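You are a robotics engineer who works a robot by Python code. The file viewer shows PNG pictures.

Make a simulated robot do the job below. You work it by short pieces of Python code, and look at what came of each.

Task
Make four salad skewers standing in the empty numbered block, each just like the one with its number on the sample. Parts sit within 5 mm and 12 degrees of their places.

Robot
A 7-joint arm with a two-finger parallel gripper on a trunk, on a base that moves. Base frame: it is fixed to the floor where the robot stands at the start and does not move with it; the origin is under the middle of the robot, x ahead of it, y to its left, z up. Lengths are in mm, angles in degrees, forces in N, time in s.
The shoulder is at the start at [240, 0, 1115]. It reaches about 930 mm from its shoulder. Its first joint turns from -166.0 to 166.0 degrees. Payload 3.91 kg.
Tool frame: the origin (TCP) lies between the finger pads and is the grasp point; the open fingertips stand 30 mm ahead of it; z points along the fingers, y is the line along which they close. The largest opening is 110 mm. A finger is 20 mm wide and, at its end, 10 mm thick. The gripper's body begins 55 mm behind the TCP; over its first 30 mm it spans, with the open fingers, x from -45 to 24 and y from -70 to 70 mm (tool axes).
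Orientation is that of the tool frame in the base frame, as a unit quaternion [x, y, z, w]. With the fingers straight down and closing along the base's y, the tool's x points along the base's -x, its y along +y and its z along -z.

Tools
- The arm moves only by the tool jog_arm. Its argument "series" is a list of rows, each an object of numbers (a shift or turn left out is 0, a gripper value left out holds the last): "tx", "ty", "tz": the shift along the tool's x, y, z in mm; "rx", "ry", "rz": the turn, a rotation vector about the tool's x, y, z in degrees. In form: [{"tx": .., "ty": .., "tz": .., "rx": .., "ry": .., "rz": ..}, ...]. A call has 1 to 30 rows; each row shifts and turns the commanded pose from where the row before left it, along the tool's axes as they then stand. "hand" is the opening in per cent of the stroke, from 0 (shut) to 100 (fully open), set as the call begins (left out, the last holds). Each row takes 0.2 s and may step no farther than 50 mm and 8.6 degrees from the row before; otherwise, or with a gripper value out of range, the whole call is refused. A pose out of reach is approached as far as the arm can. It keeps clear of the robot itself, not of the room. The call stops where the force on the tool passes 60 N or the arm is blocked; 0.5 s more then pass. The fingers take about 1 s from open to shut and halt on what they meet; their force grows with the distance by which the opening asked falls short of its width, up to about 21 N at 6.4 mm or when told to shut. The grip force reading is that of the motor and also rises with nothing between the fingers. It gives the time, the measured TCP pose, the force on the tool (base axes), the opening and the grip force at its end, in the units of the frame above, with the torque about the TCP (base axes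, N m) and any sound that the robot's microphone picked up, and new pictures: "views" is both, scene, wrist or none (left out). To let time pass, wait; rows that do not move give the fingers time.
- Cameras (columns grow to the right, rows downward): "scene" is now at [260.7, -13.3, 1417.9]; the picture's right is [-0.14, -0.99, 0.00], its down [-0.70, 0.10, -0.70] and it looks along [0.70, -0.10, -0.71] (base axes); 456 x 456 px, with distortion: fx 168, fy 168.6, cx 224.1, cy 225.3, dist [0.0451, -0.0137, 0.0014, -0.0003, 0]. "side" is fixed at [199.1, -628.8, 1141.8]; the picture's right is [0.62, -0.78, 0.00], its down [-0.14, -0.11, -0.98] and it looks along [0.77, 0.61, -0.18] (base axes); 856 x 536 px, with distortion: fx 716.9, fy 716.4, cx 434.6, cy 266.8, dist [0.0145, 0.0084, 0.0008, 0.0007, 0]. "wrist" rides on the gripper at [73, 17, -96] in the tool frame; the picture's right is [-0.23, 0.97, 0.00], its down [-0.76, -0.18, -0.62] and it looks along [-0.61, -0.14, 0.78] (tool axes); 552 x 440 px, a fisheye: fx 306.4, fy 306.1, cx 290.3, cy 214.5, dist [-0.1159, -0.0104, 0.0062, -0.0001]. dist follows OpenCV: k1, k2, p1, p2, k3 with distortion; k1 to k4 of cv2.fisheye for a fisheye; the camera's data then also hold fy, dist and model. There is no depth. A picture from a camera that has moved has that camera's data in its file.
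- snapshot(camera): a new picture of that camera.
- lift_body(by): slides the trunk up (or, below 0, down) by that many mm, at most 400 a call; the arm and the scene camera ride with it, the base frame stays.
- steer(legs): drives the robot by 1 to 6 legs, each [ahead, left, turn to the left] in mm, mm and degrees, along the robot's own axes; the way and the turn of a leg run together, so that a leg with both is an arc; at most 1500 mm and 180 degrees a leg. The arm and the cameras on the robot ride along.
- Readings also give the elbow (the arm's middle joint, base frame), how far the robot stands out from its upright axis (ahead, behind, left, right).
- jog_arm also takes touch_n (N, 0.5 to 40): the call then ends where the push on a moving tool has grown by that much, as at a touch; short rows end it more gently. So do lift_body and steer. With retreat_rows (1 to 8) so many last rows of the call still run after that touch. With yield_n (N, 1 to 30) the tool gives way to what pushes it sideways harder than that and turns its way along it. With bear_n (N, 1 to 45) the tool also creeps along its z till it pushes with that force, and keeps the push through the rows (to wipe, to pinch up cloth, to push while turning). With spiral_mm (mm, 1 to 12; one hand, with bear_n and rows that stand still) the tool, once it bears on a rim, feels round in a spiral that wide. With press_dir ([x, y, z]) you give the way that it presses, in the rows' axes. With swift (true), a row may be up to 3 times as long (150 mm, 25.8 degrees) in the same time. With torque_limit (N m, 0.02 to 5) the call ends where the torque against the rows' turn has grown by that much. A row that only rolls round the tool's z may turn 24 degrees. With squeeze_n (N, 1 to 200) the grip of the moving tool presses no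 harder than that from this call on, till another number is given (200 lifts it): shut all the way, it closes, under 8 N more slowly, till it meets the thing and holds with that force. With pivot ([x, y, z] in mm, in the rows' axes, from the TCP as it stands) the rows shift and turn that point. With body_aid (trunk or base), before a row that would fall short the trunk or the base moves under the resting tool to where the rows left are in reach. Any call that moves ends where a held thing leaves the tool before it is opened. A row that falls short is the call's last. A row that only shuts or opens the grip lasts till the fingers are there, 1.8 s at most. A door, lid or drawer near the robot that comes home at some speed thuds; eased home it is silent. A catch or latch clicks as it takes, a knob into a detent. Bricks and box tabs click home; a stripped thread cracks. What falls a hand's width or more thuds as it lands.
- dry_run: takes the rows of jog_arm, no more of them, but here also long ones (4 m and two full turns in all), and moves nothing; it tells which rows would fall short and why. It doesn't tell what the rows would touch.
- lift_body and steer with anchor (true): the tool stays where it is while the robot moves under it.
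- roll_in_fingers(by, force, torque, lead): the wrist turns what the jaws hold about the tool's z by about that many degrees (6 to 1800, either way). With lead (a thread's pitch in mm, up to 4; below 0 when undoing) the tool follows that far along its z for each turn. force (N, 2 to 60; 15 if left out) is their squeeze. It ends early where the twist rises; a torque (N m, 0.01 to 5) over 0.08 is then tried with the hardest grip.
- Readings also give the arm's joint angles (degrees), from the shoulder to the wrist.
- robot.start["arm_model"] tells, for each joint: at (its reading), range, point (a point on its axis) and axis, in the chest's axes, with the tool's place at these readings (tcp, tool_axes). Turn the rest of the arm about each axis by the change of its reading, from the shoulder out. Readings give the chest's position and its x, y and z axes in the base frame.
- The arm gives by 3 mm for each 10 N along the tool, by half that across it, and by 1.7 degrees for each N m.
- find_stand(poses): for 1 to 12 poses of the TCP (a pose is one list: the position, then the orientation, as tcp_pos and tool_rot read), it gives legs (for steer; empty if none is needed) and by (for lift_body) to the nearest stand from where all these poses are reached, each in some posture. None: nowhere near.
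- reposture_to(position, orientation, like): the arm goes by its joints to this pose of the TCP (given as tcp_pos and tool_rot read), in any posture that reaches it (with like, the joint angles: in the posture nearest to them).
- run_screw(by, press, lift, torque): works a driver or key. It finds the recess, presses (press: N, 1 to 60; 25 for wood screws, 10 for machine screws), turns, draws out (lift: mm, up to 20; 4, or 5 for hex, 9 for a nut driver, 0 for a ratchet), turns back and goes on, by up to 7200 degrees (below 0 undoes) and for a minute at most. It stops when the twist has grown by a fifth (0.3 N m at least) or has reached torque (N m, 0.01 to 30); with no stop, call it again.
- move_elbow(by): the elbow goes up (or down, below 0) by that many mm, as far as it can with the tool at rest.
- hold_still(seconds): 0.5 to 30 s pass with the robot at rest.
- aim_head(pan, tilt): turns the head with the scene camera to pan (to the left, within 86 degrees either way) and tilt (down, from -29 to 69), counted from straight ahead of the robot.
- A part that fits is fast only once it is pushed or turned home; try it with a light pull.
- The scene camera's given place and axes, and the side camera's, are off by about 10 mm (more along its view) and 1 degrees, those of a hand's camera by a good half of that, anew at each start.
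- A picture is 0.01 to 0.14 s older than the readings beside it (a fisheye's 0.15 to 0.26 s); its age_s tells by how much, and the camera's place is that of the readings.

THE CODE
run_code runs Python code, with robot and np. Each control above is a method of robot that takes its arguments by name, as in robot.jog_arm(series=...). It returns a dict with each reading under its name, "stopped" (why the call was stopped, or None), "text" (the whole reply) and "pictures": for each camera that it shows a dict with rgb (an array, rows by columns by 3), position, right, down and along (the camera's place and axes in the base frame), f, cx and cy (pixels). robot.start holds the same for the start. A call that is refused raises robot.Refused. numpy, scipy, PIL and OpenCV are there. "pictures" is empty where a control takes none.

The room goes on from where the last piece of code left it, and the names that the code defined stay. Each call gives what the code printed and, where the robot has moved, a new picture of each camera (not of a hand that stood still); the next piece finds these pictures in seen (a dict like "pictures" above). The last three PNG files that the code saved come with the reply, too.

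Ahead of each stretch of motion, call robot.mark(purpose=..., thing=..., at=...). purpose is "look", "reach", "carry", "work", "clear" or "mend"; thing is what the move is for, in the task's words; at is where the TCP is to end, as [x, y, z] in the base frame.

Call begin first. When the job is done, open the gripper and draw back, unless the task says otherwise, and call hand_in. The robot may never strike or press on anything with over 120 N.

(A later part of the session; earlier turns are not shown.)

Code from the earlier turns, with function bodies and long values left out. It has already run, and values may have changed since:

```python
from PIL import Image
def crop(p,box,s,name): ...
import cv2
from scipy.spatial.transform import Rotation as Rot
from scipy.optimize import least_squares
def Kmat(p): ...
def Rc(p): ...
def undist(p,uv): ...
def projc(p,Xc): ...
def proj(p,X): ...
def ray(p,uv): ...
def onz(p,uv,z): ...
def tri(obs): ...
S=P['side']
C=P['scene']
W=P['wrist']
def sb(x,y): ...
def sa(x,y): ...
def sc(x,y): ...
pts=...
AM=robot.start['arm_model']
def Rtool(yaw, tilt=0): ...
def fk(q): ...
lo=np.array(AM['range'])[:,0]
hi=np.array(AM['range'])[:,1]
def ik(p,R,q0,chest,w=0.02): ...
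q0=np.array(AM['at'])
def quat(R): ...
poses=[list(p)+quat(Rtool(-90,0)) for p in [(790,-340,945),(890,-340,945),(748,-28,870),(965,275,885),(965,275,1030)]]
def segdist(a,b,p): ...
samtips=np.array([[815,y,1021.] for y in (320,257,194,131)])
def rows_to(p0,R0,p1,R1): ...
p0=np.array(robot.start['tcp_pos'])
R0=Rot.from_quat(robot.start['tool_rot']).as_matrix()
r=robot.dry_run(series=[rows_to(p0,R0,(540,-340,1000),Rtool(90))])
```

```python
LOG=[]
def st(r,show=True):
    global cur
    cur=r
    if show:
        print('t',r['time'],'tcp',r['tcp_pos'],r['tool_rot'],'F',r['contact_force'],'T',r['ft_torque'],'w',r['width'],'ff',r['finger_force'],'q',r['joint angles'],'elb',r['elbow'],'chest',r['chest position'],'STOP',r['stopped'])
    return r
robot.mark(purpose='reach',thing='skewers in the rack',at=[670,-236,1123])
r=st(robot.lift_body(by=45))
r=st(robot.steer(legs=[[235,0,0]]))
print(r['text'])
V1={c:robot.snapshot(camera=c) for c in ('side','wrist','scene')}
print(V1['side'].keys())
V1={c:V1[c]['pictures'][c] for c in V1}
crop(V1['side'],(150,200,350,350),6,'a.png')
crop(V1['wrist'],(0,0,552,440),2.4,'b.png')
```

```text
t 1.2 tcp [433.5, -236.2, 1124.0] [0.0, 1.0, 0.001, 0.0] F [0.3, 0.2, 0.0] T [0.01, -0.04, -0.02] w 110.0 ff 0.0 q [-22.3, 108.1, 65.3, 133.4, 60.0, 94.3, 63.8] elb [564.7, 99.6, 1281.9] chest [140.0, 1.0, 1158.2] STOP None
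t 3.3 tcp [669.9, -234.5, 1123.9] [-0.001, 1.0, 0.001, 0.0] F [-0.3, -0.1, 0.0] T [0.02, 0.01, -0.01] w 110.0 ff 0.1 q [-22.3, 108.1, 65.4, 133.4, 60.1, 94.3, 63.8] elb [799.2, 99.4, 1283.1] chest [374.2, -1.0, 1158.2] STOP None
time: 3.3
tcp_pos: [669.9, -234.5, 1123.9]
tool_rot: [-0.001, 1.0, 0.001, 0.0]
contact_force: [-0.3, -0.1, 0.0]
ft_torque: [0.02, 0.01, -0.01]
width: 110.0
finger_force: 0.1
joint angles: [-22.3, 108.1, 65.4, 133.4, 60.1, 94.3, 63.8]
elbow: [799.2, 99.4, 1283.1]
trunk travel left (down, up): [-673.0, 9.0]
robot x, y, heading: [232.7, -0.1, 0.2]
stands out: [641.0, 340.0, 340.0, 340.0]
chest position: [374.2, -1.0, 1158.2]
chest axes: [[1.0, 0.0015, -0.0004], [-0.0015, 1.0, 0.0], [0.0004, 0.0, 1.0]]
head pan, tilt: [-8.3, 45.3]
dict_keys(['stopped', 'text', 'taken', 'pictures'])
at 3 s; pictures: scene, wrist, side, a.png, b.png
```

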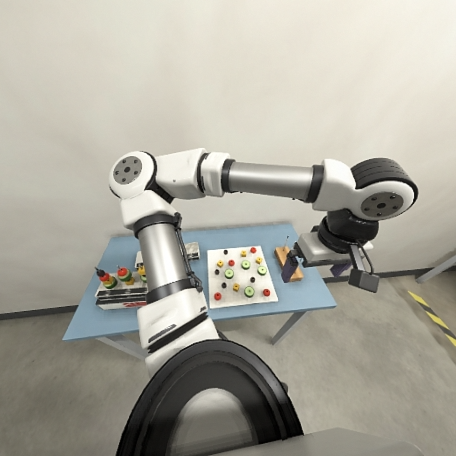

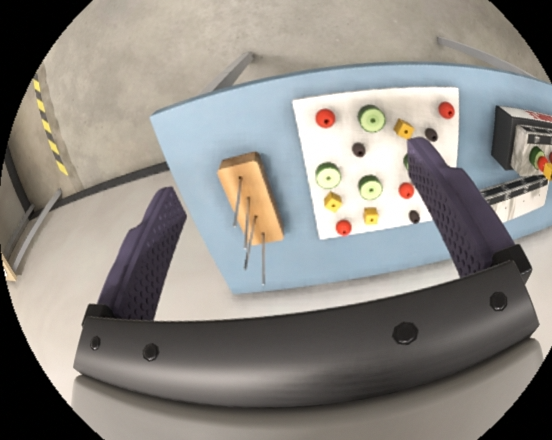

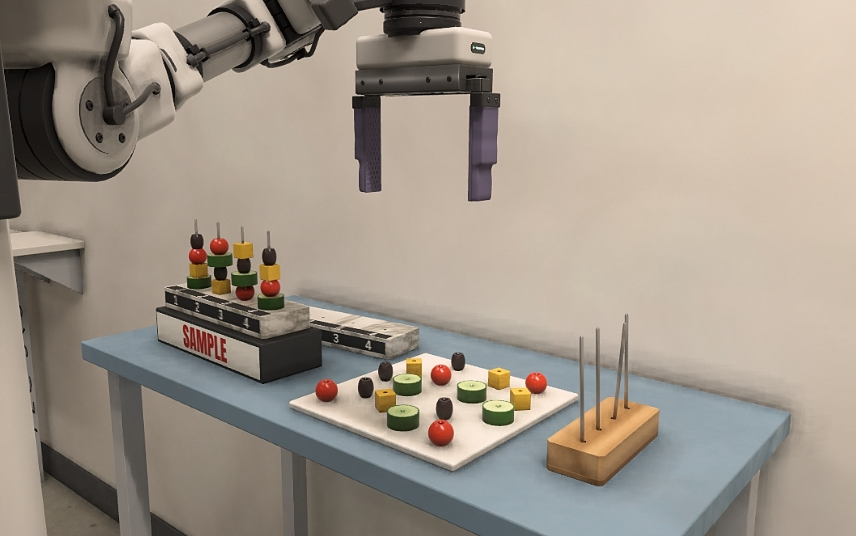

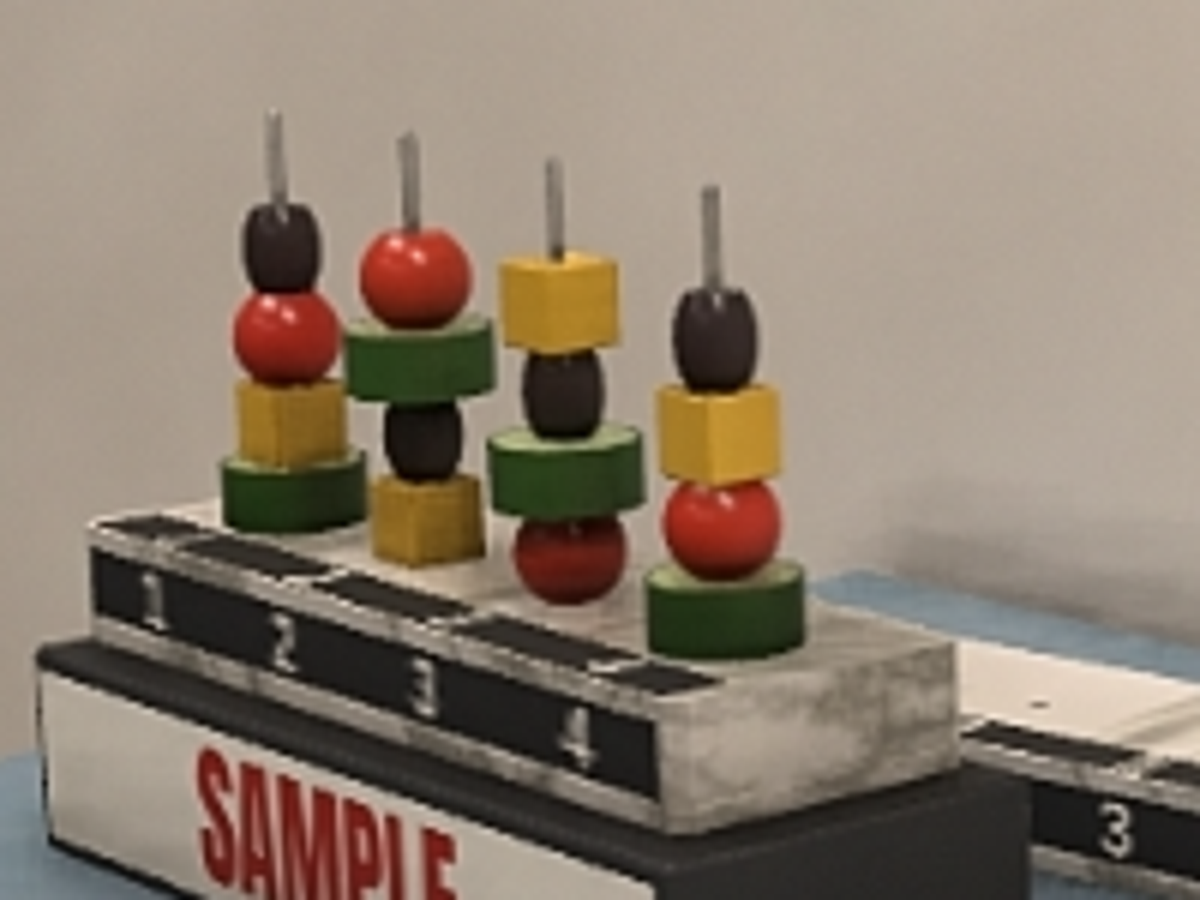

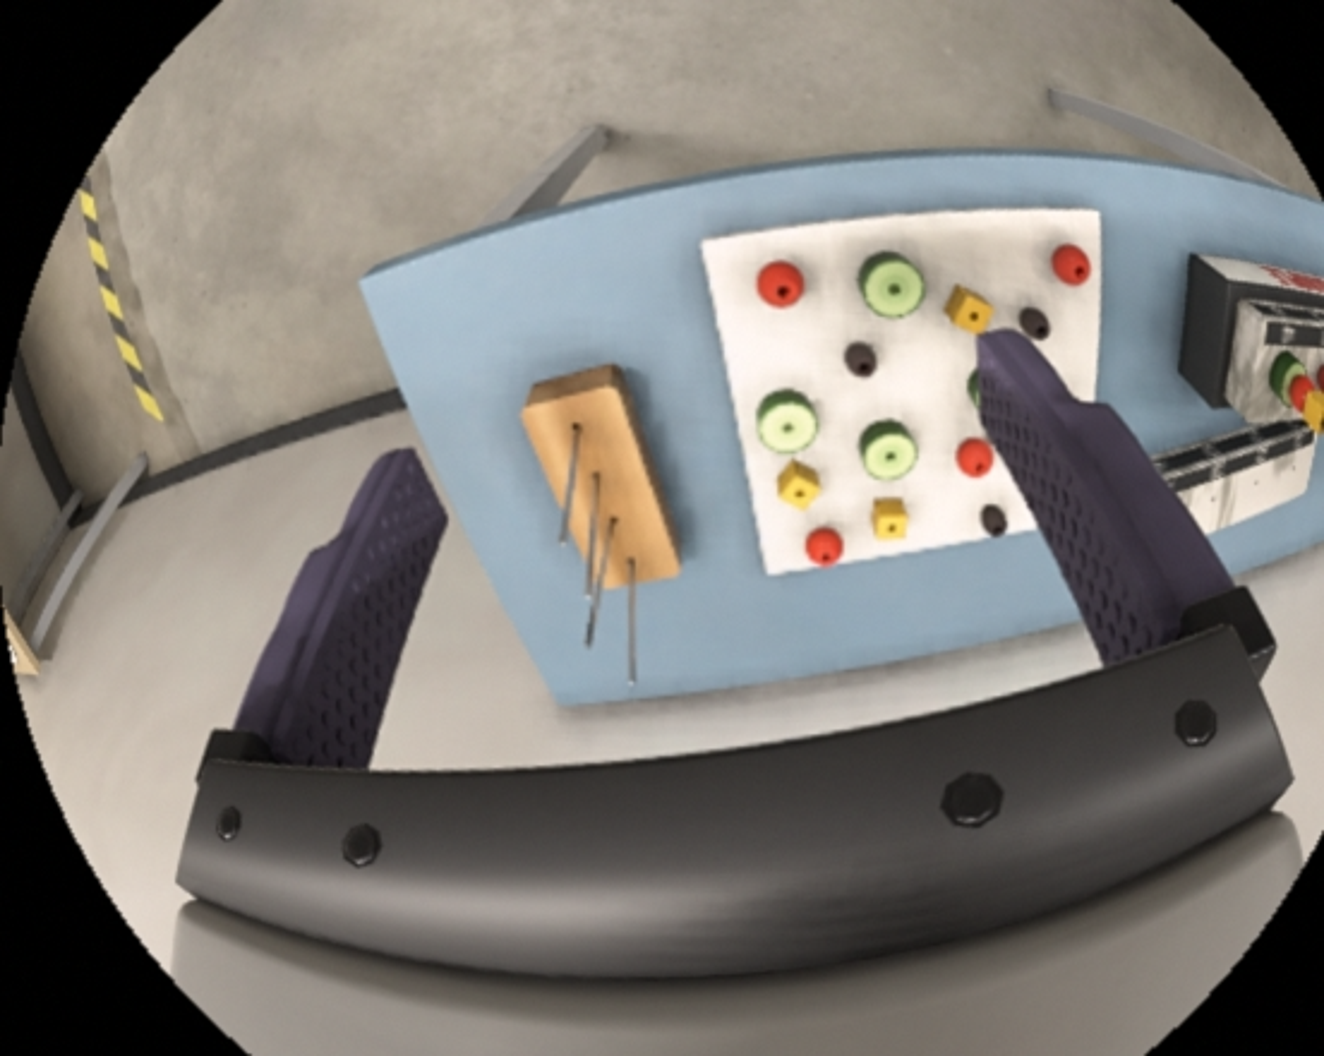

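```python
def snap(c,n=1):
    ps=[robot.snapshot(camera=c)['pictures'][c] for _ in range(n)]
    p=dict(ps[-1]); p['rgb']=np.mean([q['rgb'].astype(float) for q in ps],0).round().astype(np.uint8)
    return p
S1=snap('side',4); W1=snap('wrist',3); C1=V1['scene']
print(W1['position'],W1['right'],W1['down'],W1['along'])
crop(S1,(330,0,530,220),5,'a.png')
crop(W1,(280,70,480,250),6,'b.png')
crop(W1,(200,140,310,300),7,'c.png')
```

```text
[ 596.1 -216.5 1219.6] [ 0.23  0.97 -0.  ] [ 0.76 -0.18  0.62] [ 0.61 -0.14 -0.78]
at 3 s; pictures: a.png, b.png, c.png
```

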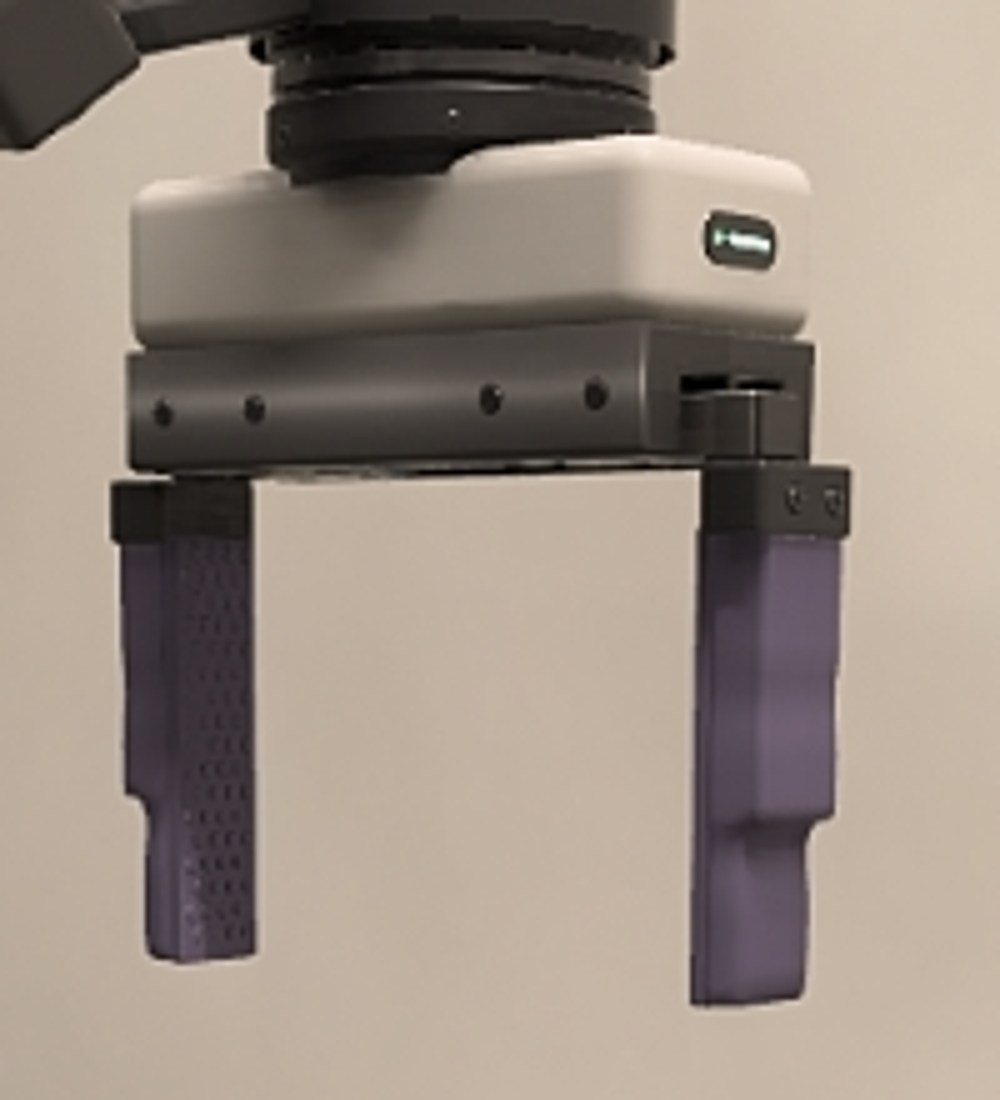

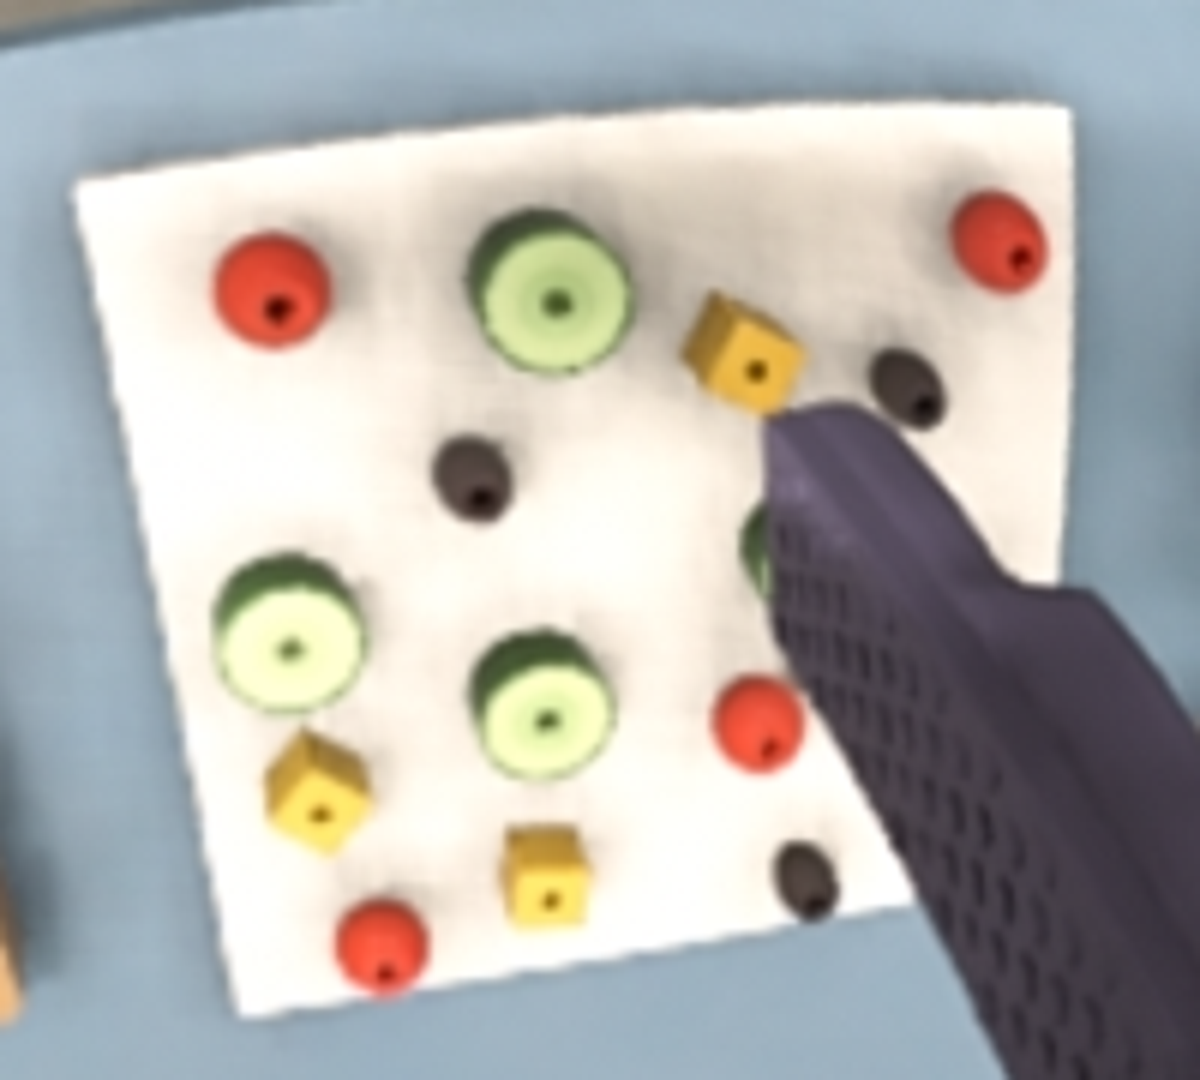

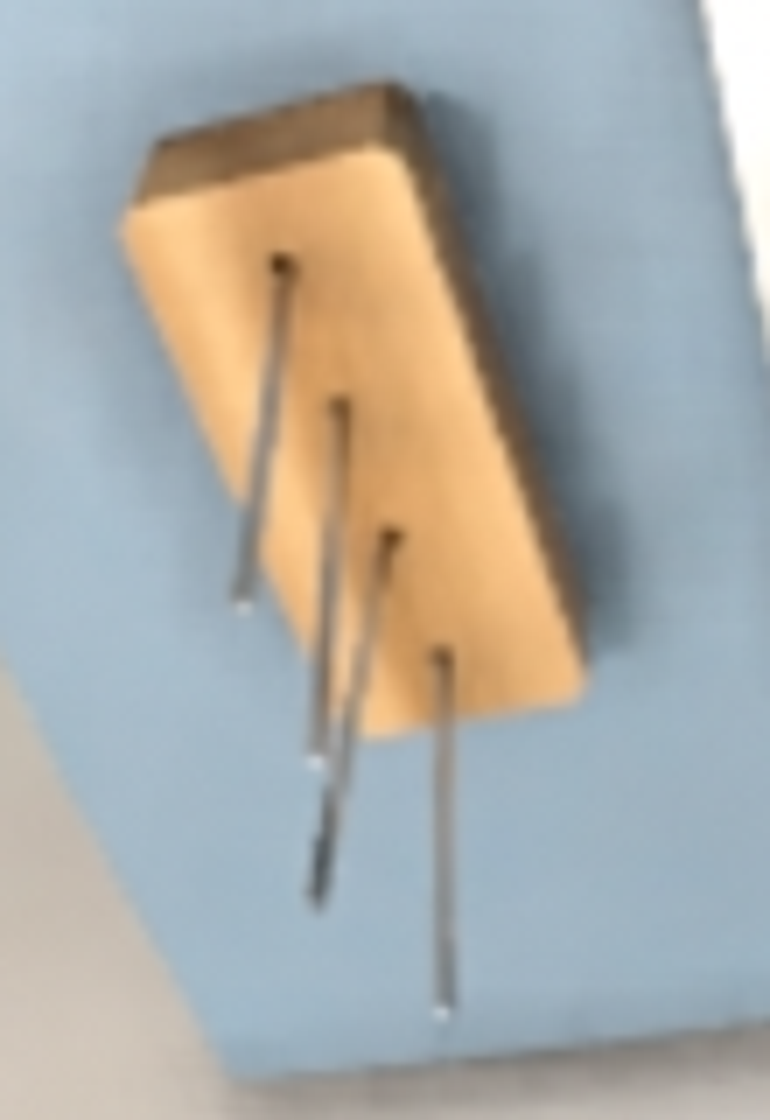

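```python
crop(S1,(285,340,445,440),8,'a.png')
crop(S1,(420,345,585,475),8,'b.png')
crop(W1,(60,120,552,360),2.8,'c.png')
```

```text
at 3 s; pictures: a.png, b.png, c.png
```

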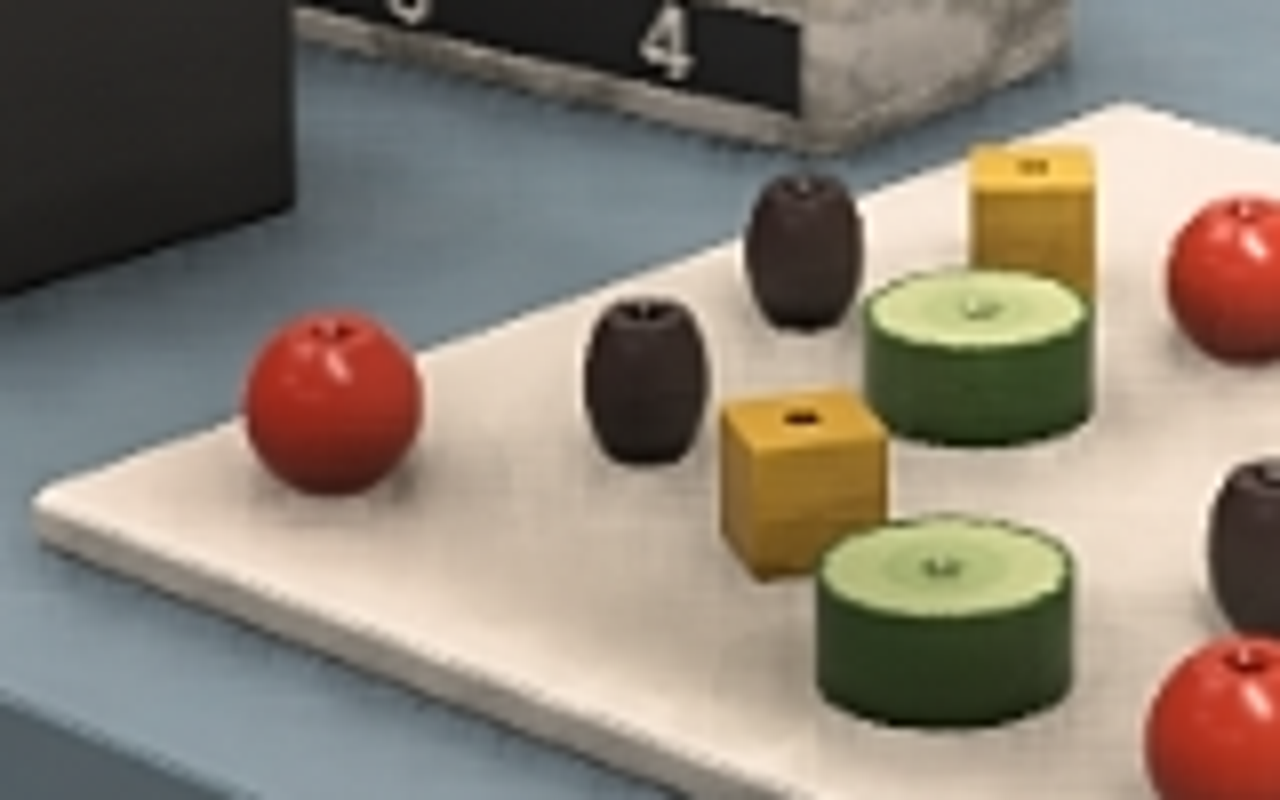

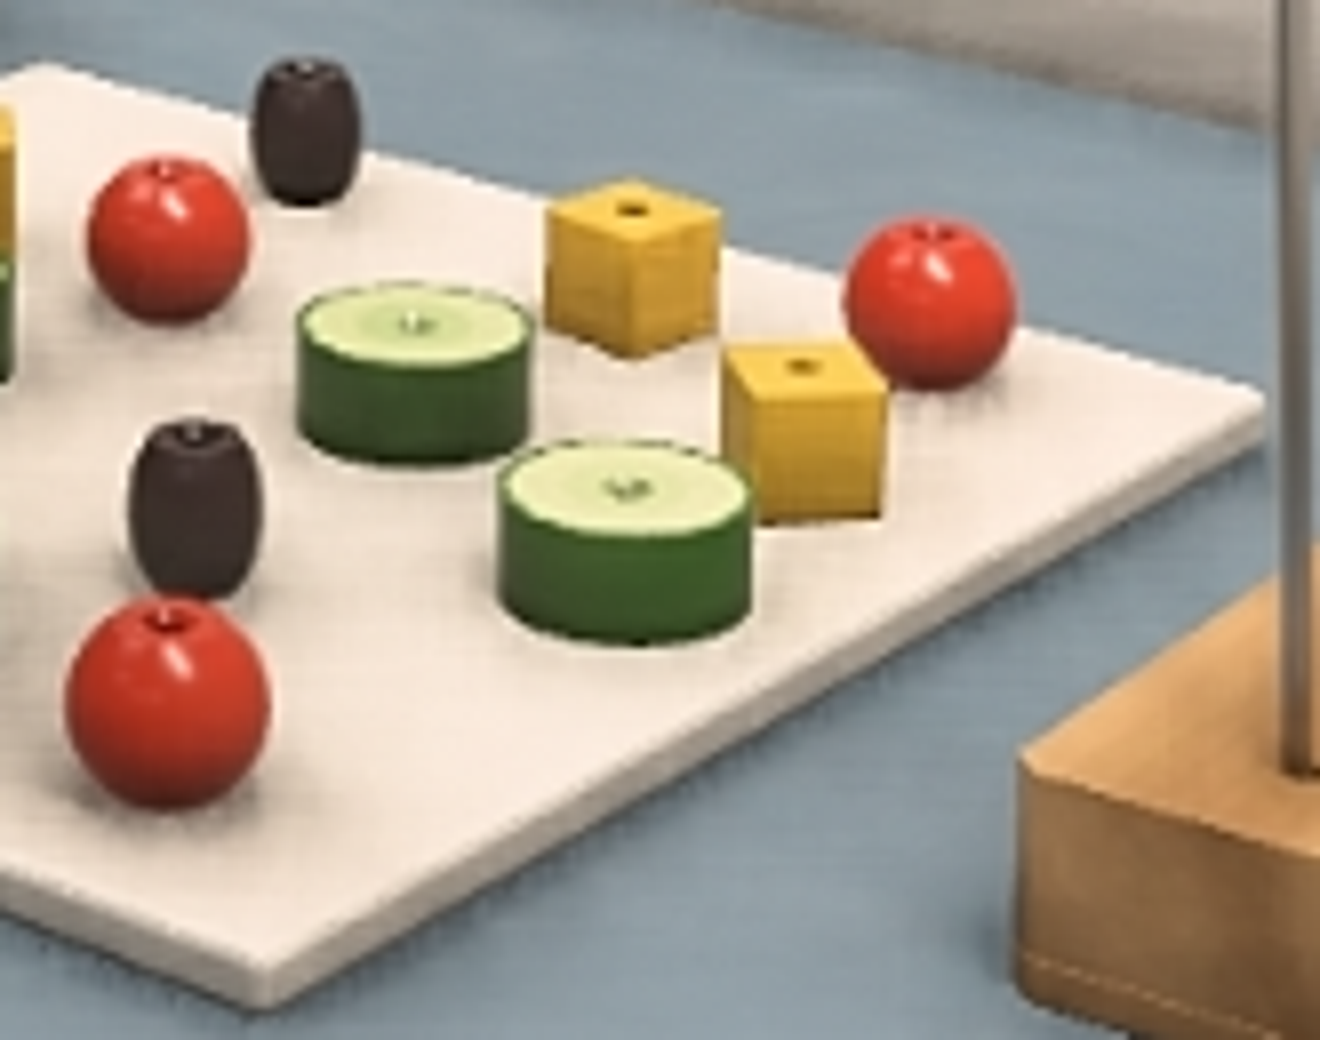

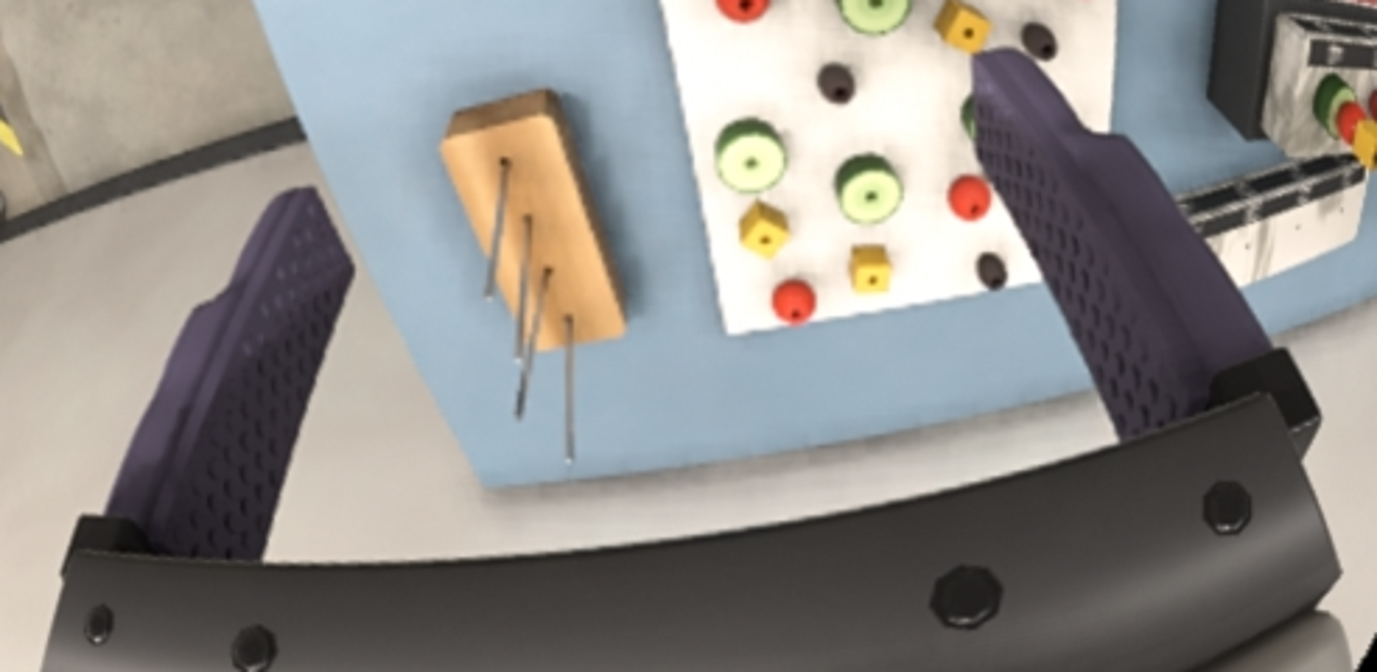

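```python
def U(o,s): return lambda x,y:(o[0]+x/s-.5,o[1]+y/s-.5)
def pose_of(r): return np.array(r['tcp_pos'],float),Rot.from_quat(r['tool_rot']).as_matrix()
# nominal wrist mount in the tool frame
Rm0=Rtool(0).T@Rc(W); print(Rm0.T, Rtool(0).T@(W['position']-np.array(robot.start['tcp_pos'])))
cm=np.array([73,17,-96.]); a=-cm/np.linalg.norm(cm); print(a)
VIEWS={}; OBS=[]
def addview(name,p,R,sp=0.7,sr=0.08): VIEWS[name]=dict(p=np.array(p,float),R=np.array(R),sp=sp,sr=sr)
addview('v0',robot.start['tcp_pos'],Rot.from_quat(robot.start['tool_rot']).as_matrix())
addview('v1',(np.array(cur['tcp_pos'])+W1['position']-Rtool(0)@cm)/2,Rot.from_quat(cur['tool_rot']).as_matrix(),sr=0.12)
def ob(cam,view,u,d,s=0.3):
    for k,v in d.items(): OBS.append((cam,view,k,np.array(u(*v)),s))
ob('side',None,U((285,340),8),dict(TA=(337,328),OA=(648,310),OB=(805,183),CB=(1033,165),KB=(980,306),CA=(803,417),KA=(942,567)))
ob('side',None,U((285,340),8),dict(bFL=(28,501),bBL=(1122,101)),.6)
ob('side',None,U((420,345),8),dict(TC=(166,169),OC=(306,68),KC=(416,323),CC=(633,208),TD=(933,232),CD=(804,365),KD=(627,487),OD=(196,432),TB=(167,619)))
ob('side',None,U((420,345),8),dict(bBR=(1272,400),bFR=(264,972)),.6)
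ob('side',None,U((530,300),5),dict(t1=(258,184),t2=(339,143),t3=(475,116),t4=(484,72),r1=(266,708),r2=(345,647),r3=(417,591),r4=(485,541)),.4)
ob('wrist','v1',U((280,70),6),dict(TB=(278,308),KA=(557,303),CA=(757,371),TA=(1019,258),OA=(924,407),OD=(481,496),KD=(290,650),KC=(547,720),TC=(769,748),CD=(320,814),CC=(551,901),TD=(387,973),OC=(816,900)))
ob('wrist','v1',U((280,70),6),dict(bFR=(72,184),bFL=(1074,106),bBR=(238,1019)),.6)
ob('wrist','v1',U((200,140),7),dict(t1=(243,604),t2=(317,762),t3=(316,903),t4=(443,1013),r1=(281,264),r2=(339,404),r3=(391,538),r4=(440,657)),.4)
ob('wrist','v0',U((180,190),3.5),dict(KA=(725,261),KB=(833,327),KD=(588,381),bFR=(507,213)),.5)
ob('wrist','v1',U((60,120),2.8),dict(g_s1=(98,624),g_s2=(254,648),g_s3=(966,597),g_s4=(1227,507)),.5)
ob('side','v1',U((330,0),5),dict(g_s4=(163,412),g_s3=(254,409),g_s2=(491,399),g_s1=(596,394)),.4)
ob('wrist','v1',U((60,120),2.8),dict(g_fLn=(314,186),g_fLf=(354,268),g_fRn=(974,55)),1.2)
ob('side','v1',U((330,0),5),dict(g_fRn=(180,962),g_fRf=(257,953),g_fLn=(691,1005)),.8)
PRI={'g_fLn':((10,-55,30),.7),'g_fLf':((-10,-55,30),.7),'g_fRn':((10,55,30),.7),'g_fRf':((-10,55,30),.7)}
PT={'g_s1':np.array([24,-55,-67.]),'g_s2':np.array([24,-30,-67.]),'g_s3':np.array([24,30,-67.]),'g_s4':np.array([24,55,-67.])}
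for k in PRI: PT[k]=np.array(PRI[k][0],float)
for c,v,k,uv,s in OBS:
    if k not in PT and c=='side': PT[k]=onz(S,uv,950 if k[0]=='t' else 850)[0]
GROUPS=[['TA','TB','TC','TD'],['OA','OB','OC','OD'],['KA','KB','KC','KD'],['CA','CB','CC','CD'],['bFL','bFR','bBL','bBR'],['r1','r2','r3','r4'],['t1','t2','t3','t4']]
CAL=dict(side=np.zeros(6),wrist=np.zeros(6)); DV={}
def rv(d): return cv2.Rodrigues(np.radians(np.array(d,float)))[0]
RS0=Rc(S)
def sidecam(d=None):
    d=CAL['side'] if d is None else d
    R=RS0@rv(d[3:]); q=dict(S); q.update(position=S['position']+d[:3],right=R[:,0],down=R[:,1],along=R[:,2]); return q
def wristcam(p,Rt,d=None):
    d=CAL['wrist'] if d is None else d
    R=Rt@Rm0@rv(d[3:]); q=dict(W); q.update(position=p+Rt@(cm+d[:3]),right=R[:,0],down=R[:,1],along=R[:,2]); return q
EXTRA=[]
def BA(verbose=True,thr=1.0):
    vn=list(VIEWS); pn=[k for k in PT if any(o[2]==k for o in OBS)]
    x0=np.r_[CAL['side'],CAL['wrist'],np.concatenate([DV.get(v,np.zeros(6)) for v in vn]),np.concatenate([PT[k] for k in pn])]
    grp={}
    for i,o in enumerate(OBS): grp.setdefault((o[0],o[1]),[]).append(i)
    uv=np.array([o[3] for o in OBS]); sg=np.array([o[4] for o in OBS])
    pi=np.array([pn.index(o[2]) for o in OBS]); isg=np.array([o[2].startswith('g_') for o in OBS])
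    def unpack(x): return x[:6],x[6:12],x[12:12+6*len(vn)].reshape(-1,6),x[12+6*len(vn):].reshape(-1,3)
    def rep(x):
        ds,dw,dv,X=unpack(x); out=np.zeros_like(uv)
        for (c,v),ii in grp.items():
            Y=X[pi[ii]].copy()
            if v is not None:
                d=dv[vn.index(v)]; p=VIEWS[v]['p']+d[:3]; R=rv(d[3:])@VIEWS[v]['R']
                m=isg[ii]; Y[m]=Y[m]@R.T+p
            if c=='side': o=S['position']+ds[:3]; Rr=RS0@rv(ds[3:]); out[ii]=projc(S,(Y-o)@Rr)
            else: o=p+R@(cm+dw[:3]); Rr=R@Rm0@rv(dw[3:]); out[ii]=projc(W,(Y-o)@Rr)
        return out-uv
    def f(x):
        ds,dw,dv,X=unpack(x); D=dict(zip(pn,X))
        res=[(rep(x)/sg[:,None]).ravel(),ds[:3]/8,ds[3:]/0.8,dw[:3]/4,dw[3:]/0.5]
        for v,d in zip(vn,dv): res+= [d[:3]/VIEWS[v]['sp'],d[3:]/VIEWS[v]['sr']]
        for k,(m,s) in PRI.items():
            if k in D: res.append((D[k]-m)/s)
        for g in GROUPS:
            z=np.array([D[k][2] for k in g if k in D])
            if len(z)>1: res.append((z-z.mean())/0.25)
        a,b,c,d=[D['g_s%d'%i] for i in (1,2,3,4)]
        res.append(np.array([a[1]+d[1],b[1]+c[1],a[0]-b[0],a[0]-c[0],a[0]-d[0],a[2]-b[2],a[2]-c[2],a[2]-d[2]])/0.15)
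        for e in EXTRA: res.append(np.atleast_1d(e(D)))
        res.append((X-x0[12+6*len(vn):].reshape(-1,3)).ravel()/300)
        return np.concatenate(res)
    r=least_squares(f,x0,loss='soft_l1',f_scale=2.0,max_nfev=30)
    ds,dw,dv,X=unpack(r.x); CAL['side']=ds.copy();CAL['wrist']=dw.copy()
    for v,d in zip(vn,dv): DV[v]=d.copy()
    for k,y in zip(pn,X): PT[k]=y.copy()
    e=rep(r.x); sd=np.sqrt(np.diag(np.linalg.inv(r.jac.T@r.jac)))
    if verbose:
        print('side',ds,sd[:6]);print('wrist',dw,sd[6:12]);print('rms',np.sqrt((e**2).mean()))
        for v,d in zip(vn,dv): print(v,d)
        for o,ee in zip(OBS,e):
            if np.abs(ee).max()>thr: print('  ',o[:3],ee)
    return dict(zip(pn,sd[12+6*len(vn):].reshape(-1,3)))
sd=BA()
for k in PT: print(k,PT[k],sd[k])
```

```text
[[-0.23  0.97  0.  ]
 [-0.76 -0.18 -0.62]
 [-0.61 -0.14  0.78]] [ 73.   17.9 -96. ]
[-0.6  -0.14  0.79]
side [-5.48  2.55  9.83 -0.73  0.13 -0.52] [3.65 3.4  1.83 0.14 0.26 0.12]
wrist [-1.84 -1.66  9.24 -0.71  1.1   0.03] [0.76 0.29 1.01 0.21 0.2  0.14]
rms 1.0930348800461154
v0 [ 0.25  0.55  0.09  0.04 -0.    0.03]
v1 [ 1.29 -0.31  0.79  0.04 -0.03 -0.08]
   ('side', None, 'KA') [0.3  1.78]
   ('side', None, 'bFL') [ 0.09 -2.82]
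   ('side', None, 'bBL') [-0.01  4.88]
   ('side', None, 'bFR') [ 0.86 -7.07]
   ('wrist', 'v1', 'KA') [-1.94 -2.  ]
   ('wrist', 'v1', 'bFR') [1.63 2.74]
   ('wrist', 'v1', 'bFL') [-1.7  -1.16]
   ('wrist', 'v1', 'bBR') [-4.42 -2.9 ]
   ('wrist', 'v0', 'KA') [-1.59 -1.36]
   ('wrist', 'v0', 'KB') [-1.14  0.98]
   ('wrist', 'v0', 'bFR') [1.09 3.86]
   ('wrist', 'v1', 'g_fRn') [-1.51 -1.22]
g_s1 [ 23.59 -46.1  -64.68] [0.74 0.45 0.81]
g_s2 [ 23.62 -25.24 -64.58] [0.74 0.27 0.81]
g_s3 [ 23.56  25.23 -64.74] [0.75 0.26 0.81]
g_s4 [ 23.58  46.11 -64.74] [0.74 0.45 0.81]
g_fLn [  9.11 -55.57  29.72] [0.66 0.55 0.56]
g_fLf [-10.03 -55.47  29.7 ] [0.6  0.61 0.65]
g_fRn [ 9.43 56.22 29.66] [0.62 0.66 0.58]
g_fRf [-9.85 55.2  29.77] [0.64 0.64 0.58]
TA [756.73 -18.63 852.76] [2.17 2.21 1.98]
OA [795.09 -46.39 851.5 ] [2.35 2.1  2.01]
OB [855.21 -24.17 851.46] [3.04 2.66 2.03]
CB [891.45 -42.18 849.1 ] [3.23 2.66 2.04]
KB [842.68 -71.9  844.6 ] [2.87 2.36 2.04]
CA [781.45 -90.73 849.14] [2.19 1.82 2.02]
KA [ 756.96 -139.16  844.29] [2.5  2.   2.05]
bFL [721.4   10.07 832.58] [2.68 3.16 3.29]
bBL [949.68 -13.94 832.81] [19.25 15.66  3.3 ]
TC [887.95 -89.93 852.74] [2.89 2.12 1.99]
OC [946.95 -73.33 851.5 ] [3.4  2.41 2.03]
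KC [ 873.24 -149.14  844.76] [2.71 1.83 2.04]
CC [ 929.38 -151.73  849.12] [3.12 2.   2.04]
TD [ 941.32 -199.2   852.66] [3.16 1.91 1.99]
CD [ 886.21 -210.04  849.22] [2.74 1.7  2.03]
KD [ 839.06 -210.26  844.8 ] [2.44 1.56 2.03]
OD [ 802.6  -161.27  851.61] [2.25 1.55 2.01]
TB [ 747.4  -199.42  852.67] [1.91 1.3  1.96]
bBR [ 959.22 -248.87  832.66] [6.91 3.63 3.29]
bFR [ 721.8  -235.56  832.22] [2.38 1.54 3.29]
t1 [ 805.57 -324.59  955.55] [2.02 1.4  1.48]
t2 [ 842.44 -323.84  955.6 ] [2.24 1.5  1.49]
t3 [ 878.64 -336.47  955.61] [2.48 1.65 1.5 ]
t4 [ 915.34 -322.52  955.56] [2.73 1.73 1.51]
r1 [ 806.67 -331.3   849.07] [2.23 1.59 2.02]
r2 [ 843.39 -330.31  849.08] [2.44 1.68 2.02]
r3 [ 880.47 -329.36  849.1 ] [2.68 1.79 2.03]
r4 [ 917.11 -328.64  849.04] [2.93 1.9  2.03]
at 3 s; pictures: none, as the robot has not moved
```

```python
import inspect,time
_ls=least_squares
def least_squares(f,x0,**k):
    if k.get('loss')=='soft_l1':
        r=_ls(f,x0,method='lm',x_scale='jac')
        k.update(x_scale='jac',max_nfev=60); return _ls(f,r.x,**k)
    return _ls(f,x0,**k)
t=time.time();sd=BA(thr=.7);print(time.time()-t)
for k in PT: print(k,PT[k],sd[k])
```

```text
side [-2.19  1.95  9.38 -0.86 -0.24 -0.43] [3.2  3.03 1.67 0.13 0.24 0.11]
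wrist [-2.15 -1.58  9.63 -0.35  0.91 -0.11] [0.69 0.28 0.93 0.19 0.18 0.13]
rms 0.21900844279567858
v0 [ 0.3   0.14  0.27  0.02 -0.04 -0.01]
v1 [-0.28 -0.16 -0.34  0.01  0.06  0.03]
   ('wrist', 'v0', 'KB') [-0.52  1.1 ]
   ('wrist', 'v1', 'g_fLf') [0.93 0.3 ]
   ('wrist', 'v1', 'g_fRn') [-1.06 -0.49]
1.4878184795379639
g_s1 [ 23.37 -46.14 -63.95] [0.69 0.41 0.75]
g_s2 [ 23.39 -25.28 -63.88] [0.69 0.25 0.75]
g_s3 [ 23.33  25.27 -63.98] [0.7  0.24 0.75]
g_s4 [ 23.37  46.15 -63.96] [0.69 0.42 0.75]
g_fLn [  9.54 -55.58  30.  ] [0.59 0.54 0.55]
g_fLf [ -9.61 -55.47  29.99] [0.61 0.61 0.63]
g_fRn [ 9.87 55.97 29.94] [0.56 0.6  0.56]
g_fRf [-9.75 55.28 29.95] [0.65 0.64 0.57]
TA [750.38 -21.12 853.48] [1.78 1.99 1.74]
OA [787.96 -48.95 852.51] [1.92 1.92 1.77]
OB [846.18 -27.47 852.56] [2.6  2.46 1.78]
CB [882.26 -44.9  850.04] [2.77 2.47 1.79]
KB [834.67 -74.31 845.84] [2.36 2.06 1.76]
CA [774.85 -92.71 850.01] [1.78 1.68 1.77]
KA [ 753.49 -138.39  845.9 ] [1.65 1.43 1.75]
bFL [719.37  13.26 827.32] [1.9  2.34 1.89]
bBL [972.14  10.14 827.32] [4.24 3.67 1.9 ]
TC [879.47 -91.98 853.5 ] [2.4  1.97 1.75]
OC [936.63 -76.01 852.58] [2.85 2.22 1.78]
KC [ 865.07 -150.62  845.93] [2.23 1.7  1.76]
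CC [ 920.15 -153.14  850.02] [2.6  1.87 1.79]
TD [ 932.23 -199.94  853.41] [2.64 1.79 1.74]
CD [ 878.22 -210.72  850.09] [2.26 1.61 1.78]
KD [ 831.71 -211.16  845.96] [1.99 1.47 1.76]
OD [ 795.84 -162.6   852.6 ] [1.83 1.46 1.76]
TB [ 741.86 -200.32  853.4 ] [1.53 1.23 1.72]
bBR [ 963.85 -242.59  827.33] [3.09 2.01 1.89]
bFR [ 713.66 -237.68  827.32] [1.58 1.24 1.88]
t1 [ 800.87 -323.98  954.8 ] [1.63 1.32 1.3 ]
t2 [ 837.18 -323.1   954.83] [1.83 1.41 1.31]
t3 [ 872.84 -335.49  954.82] [2.04 1.54 1.32]
t4 [ 908.7  -321.58  954.77] [2.26 1.62 1.33]
r1 [ 800.81 -330.87  849.73] [1.83 1.49 1.76]
r2 [ 836.93 -329.75  849.72] [2.02 1.58 1.76]
r3 [ 873.34 -328.7   849.75] [2.23 1.67 1.77]
r4 [ 909.27 -327.87  849.69] [2.45 1.78 1.77]
at 3 s; pictures: none, as the robot has not moved
```

```python
from scipy.spatial.transform import Slerp
def toolpose(pic):
    Rt=Rc(pic)@Rm0.T; return pic['position']-Rt@cm,Rt
for nm,pic in (('v0',W),('v1',W1)):
    p,R=toolpose(pic); addview(nm,p,R,0.5,0.05); print(p,Rot.from_matrix(R@Rtool(0).T).as_rotvec(degrees=True))
CMD=list(toolpose(W1))
def path(wps,v=36.,w=7.,acc=12.,blend=35.,start=None,vend=None):
    """wps: list of (p,R or None). Rounded polyline, eased speed; returns poses, one per row."""
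    p0,R0=CMD if start is None else start
    ps=[np.array(p0,float)]+[np.array(a[0],float) for a in wps]; Rs=[R0]
    for a in wps: Rs.append(Rs[-1] if a[1] is None else a[1])
    n=len(ps); sl=Slerp(np.arange(n),Rot.from_matrix(Rs))
    L=[max(np.linalg.norm(ps[i+1]-ps[i]),1e-6) for i in range(n-1)]
    lin=lambda u:np.array([np.interp(u,np.arange(n),[q[k] for q in ps]) for k in range(3)]).T
    us=np.linspace(0,n-1,400*(n-1)+1); X=lin(us)
    bl=blend if hasattr(blend,'__len__') else [blend]*n
    for i in range(1,n-1):
        b=min(bl[i-1],L[i-1]*.5,L[i]*.5)
        if b<1e-3: continue
        ua,ub=i-b/L[i-1],i+b/L[i]; m=(us>=ua)&(us<=ub)
        t=np.where(us[m]<i,(us[m]-ua)/(i-ua)*.5,.5+(us[m]-i)/(ub-i)*.5)[:,None]
        X[m]=(1-t)**2*lin(ua)+2*t*(1-t)*ps[i]+t*t*lin(ub)
    RR=sl(us); dr=np.degrees((RR[:-1].inv()*RR[1:]).magnitude())
    ds=np.maximum(np.linalg.norm(np.diff(X,axis=0),axis=1),dr*v/w); s=np.r_[0,np.cumsum(ds+1e-9)]
    for N in range(1,200):
        k=np.arange(N); sp=np.minimum(v,np.minimum(acc*(k+.7),(vend or acc*.6)+acc*(N-1-k)))
        if sp.sum()>=s[-1]: break
    sk=np.cumsum(sp)*s[-1]/sp.sum(); uk=np.interp(sk,s,us); uk[-1]=n-1
    return [(np.array([np.interp(u,us,X[:,k]) for k in range(3)]),sl(u).as_matrix()) for u in uk]
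def rows_of(poses,start=None):
    p,R=CMD if start is None else start; rows=[]
    for q,Q in poses:
        rows.append({k:round(float(x),4) for k,x in rows_to(p,R,q,Q).items()}); p,R=q,Q
    return rows
HIST=[]
def run(poses,show=True,**k):
    global CMD,WP,NOW
    r=robot.jog_arm(series=rows_of(poses),**k); st(r,show)
    WP=snap('wrist'); NOW=toolpose(WP)
    tgt=poses[-1]
    HIST.append((tgt,NOW,r))
    if show: print('   rows',len(poses),'now',NOW[0],'now-cmd',NOW[0]-tgt[0],Rot.from_matrix(NOW[1]@tgt[1].T).as_rotvec(degrees=True))
    extra=[l for l in r['text'].split('\n') if l.split(':')[0] not in ('time','tcp_pos','tool_rot','contact_force','ft_torque','width','finger_force','joint angles','elbow','trunk travel left (down, up)','robot x, y, heading','stands out','chest position','chest axes','head pan, tilt')]
    if extra: print('   ',extra)
    CMD=list(NOW) if r['stopped'] else [tgt[0].copy(),tgt[1].copy()]
    return r
def still(n=1): return [(CMD[0].copy(),CMD[1].copy())]*n
def pct(mm): return float(np.clip(mm/1.1,0,100))
tgt=np.array([800.8,-330.8,1005])
ps=path([(tgt+[-10,7,25],Rtool(0)),(tgt,None)])
print(robot.dry_run(series=rows_of(ps))['text'])
robot.mark(purpose='reach',thing='skewer',at=list(tgt))
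r=run(ps,hand=pct(32))
W2=snap('wrist',2);S2=snap('side',2)
crop(W2,(0,0,552,440),2.4,'a.png')
```

```text
[ 434.5 -234.7 1077.7] [0. 0. 0.]
[ 669.33 -233.47 1123.77] [-0.01 -0.13  0.04]
every row is in reach
t 5.4 tcp [800.7, -332.4, 1006.0] [-0.001, 1.0, 0.002, -0.001] F [-0.5, -0.5, 0.8] T [0.0, -0.01, 0.0] w 31.5 ff 0.0 q [-10.0, 99.2, 88.6, 110.2, 80.7, 88.2, 79.8] elb [831.2, 30.4, 1217.4] chest [374.3, -1.0, 1158.2] STOP None
   rows 9 now [ 802.01 -331.29 1005.8 ] now-cmd [ 1.21 -0.49  0.8 ] [0.09 0.06 0.04]
    ["joints allow a turn about the tool's z of: [90.0, -260.0]"]
at 5 s; pictures: scene, wrist, side, a.png
```

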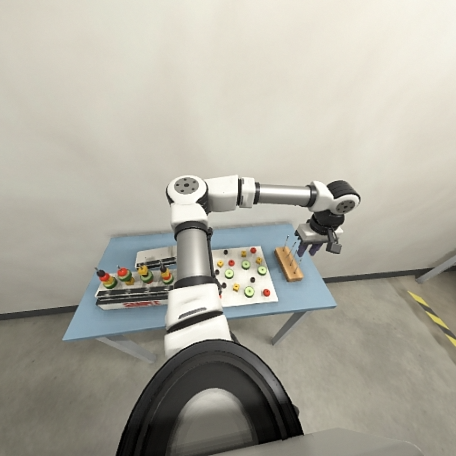

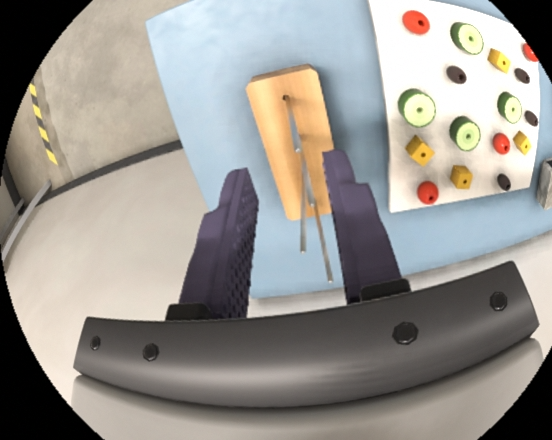

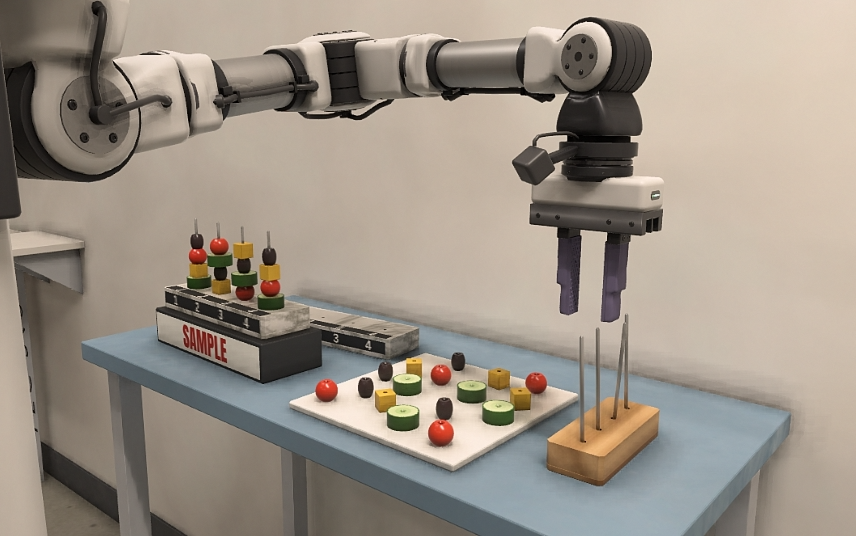

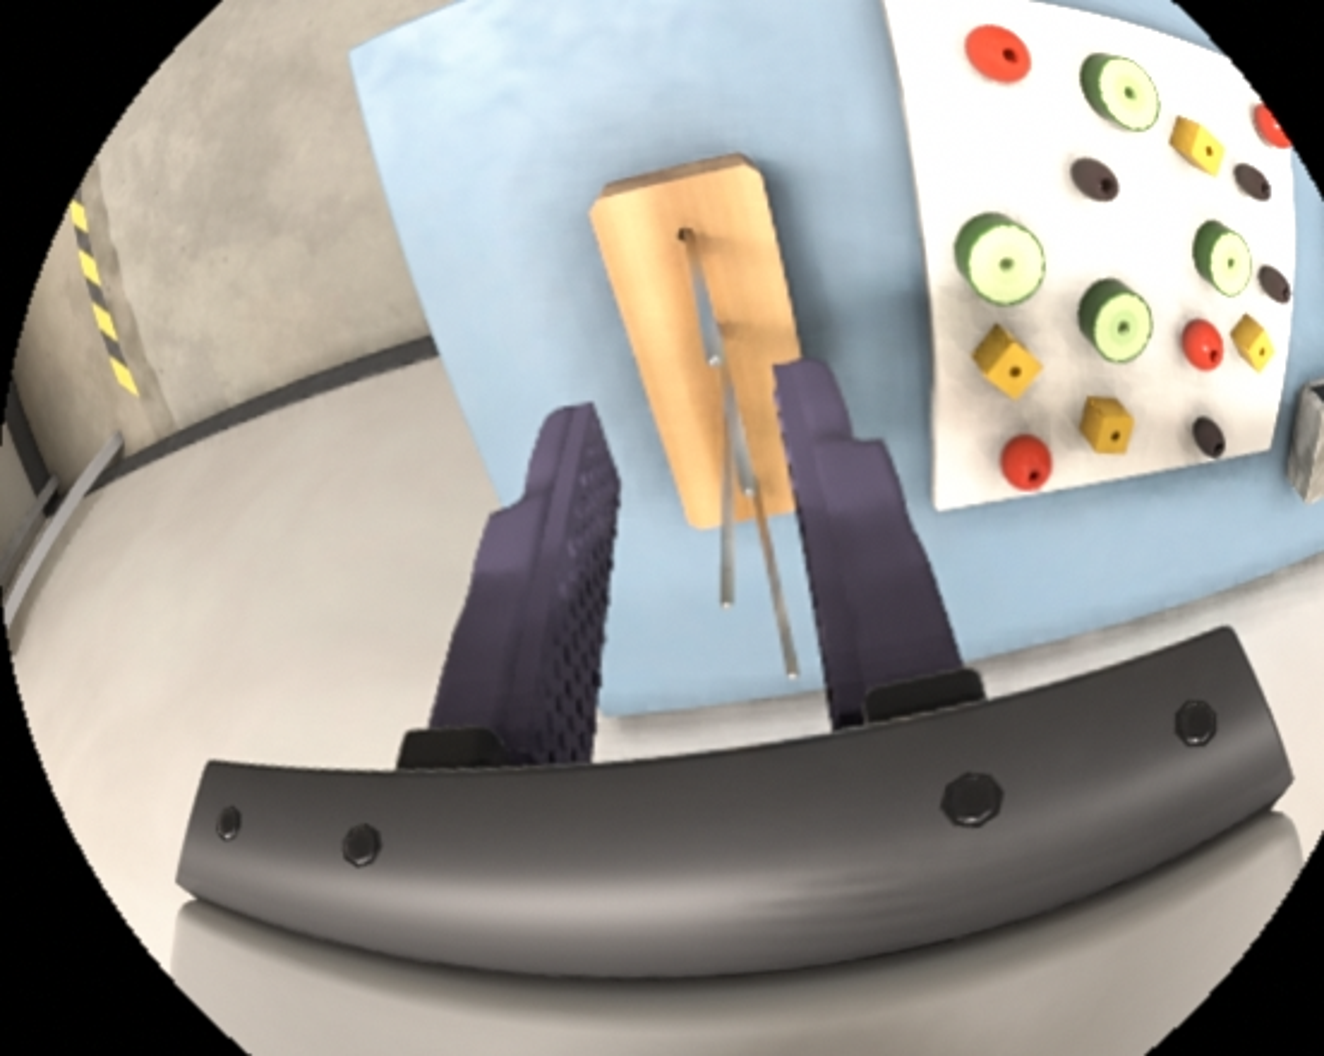

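```python
from PIL import ImageDraw
def over(p,box,s,name,pts=None,lines=None):
    im=Image.fromarray(p['rgb']).crop(box); im=im.resize((int(im.width*s),int(im.height*s)),Image.BICUBIC); d=ImageDraw.Draw(im)
    T=lambda uv:((uv[0]+.5-box[0])*s,(uv[1]+.5-box[1])*s)
    for k,uv in (pts or {}).items():
        x,y=T(uv); d.line([x-4,y,x+4,y],fill=(0,255,255)); d.line([x,y-4,x,y+4],fill=(0,255,255)); d.text((x+8,y+6),k,fill=(0,0,255))
    for l in (lines or []): d.line([T(q) for q in l],fill=(255,0,255))
    im.save(name)
addview('v2',*NOW,0.5,0.05)
wc=wristcam(*NOW)
over(W2,(390,0,552,220),5,'a.png',{k:proj(wc,PT[k])[0] for k in PT if k[0] in 'TOKCb'})
over(W2,(220,80,370,300),5,'b.png',{k:proj(wc,PT[k])[0] for k in PT if k[0] in 'tr'})
crop(S2,(510,170,680,330),7,'c.png')
```

```text
at 5 s; pictures: a.png, b.png, c.png
```

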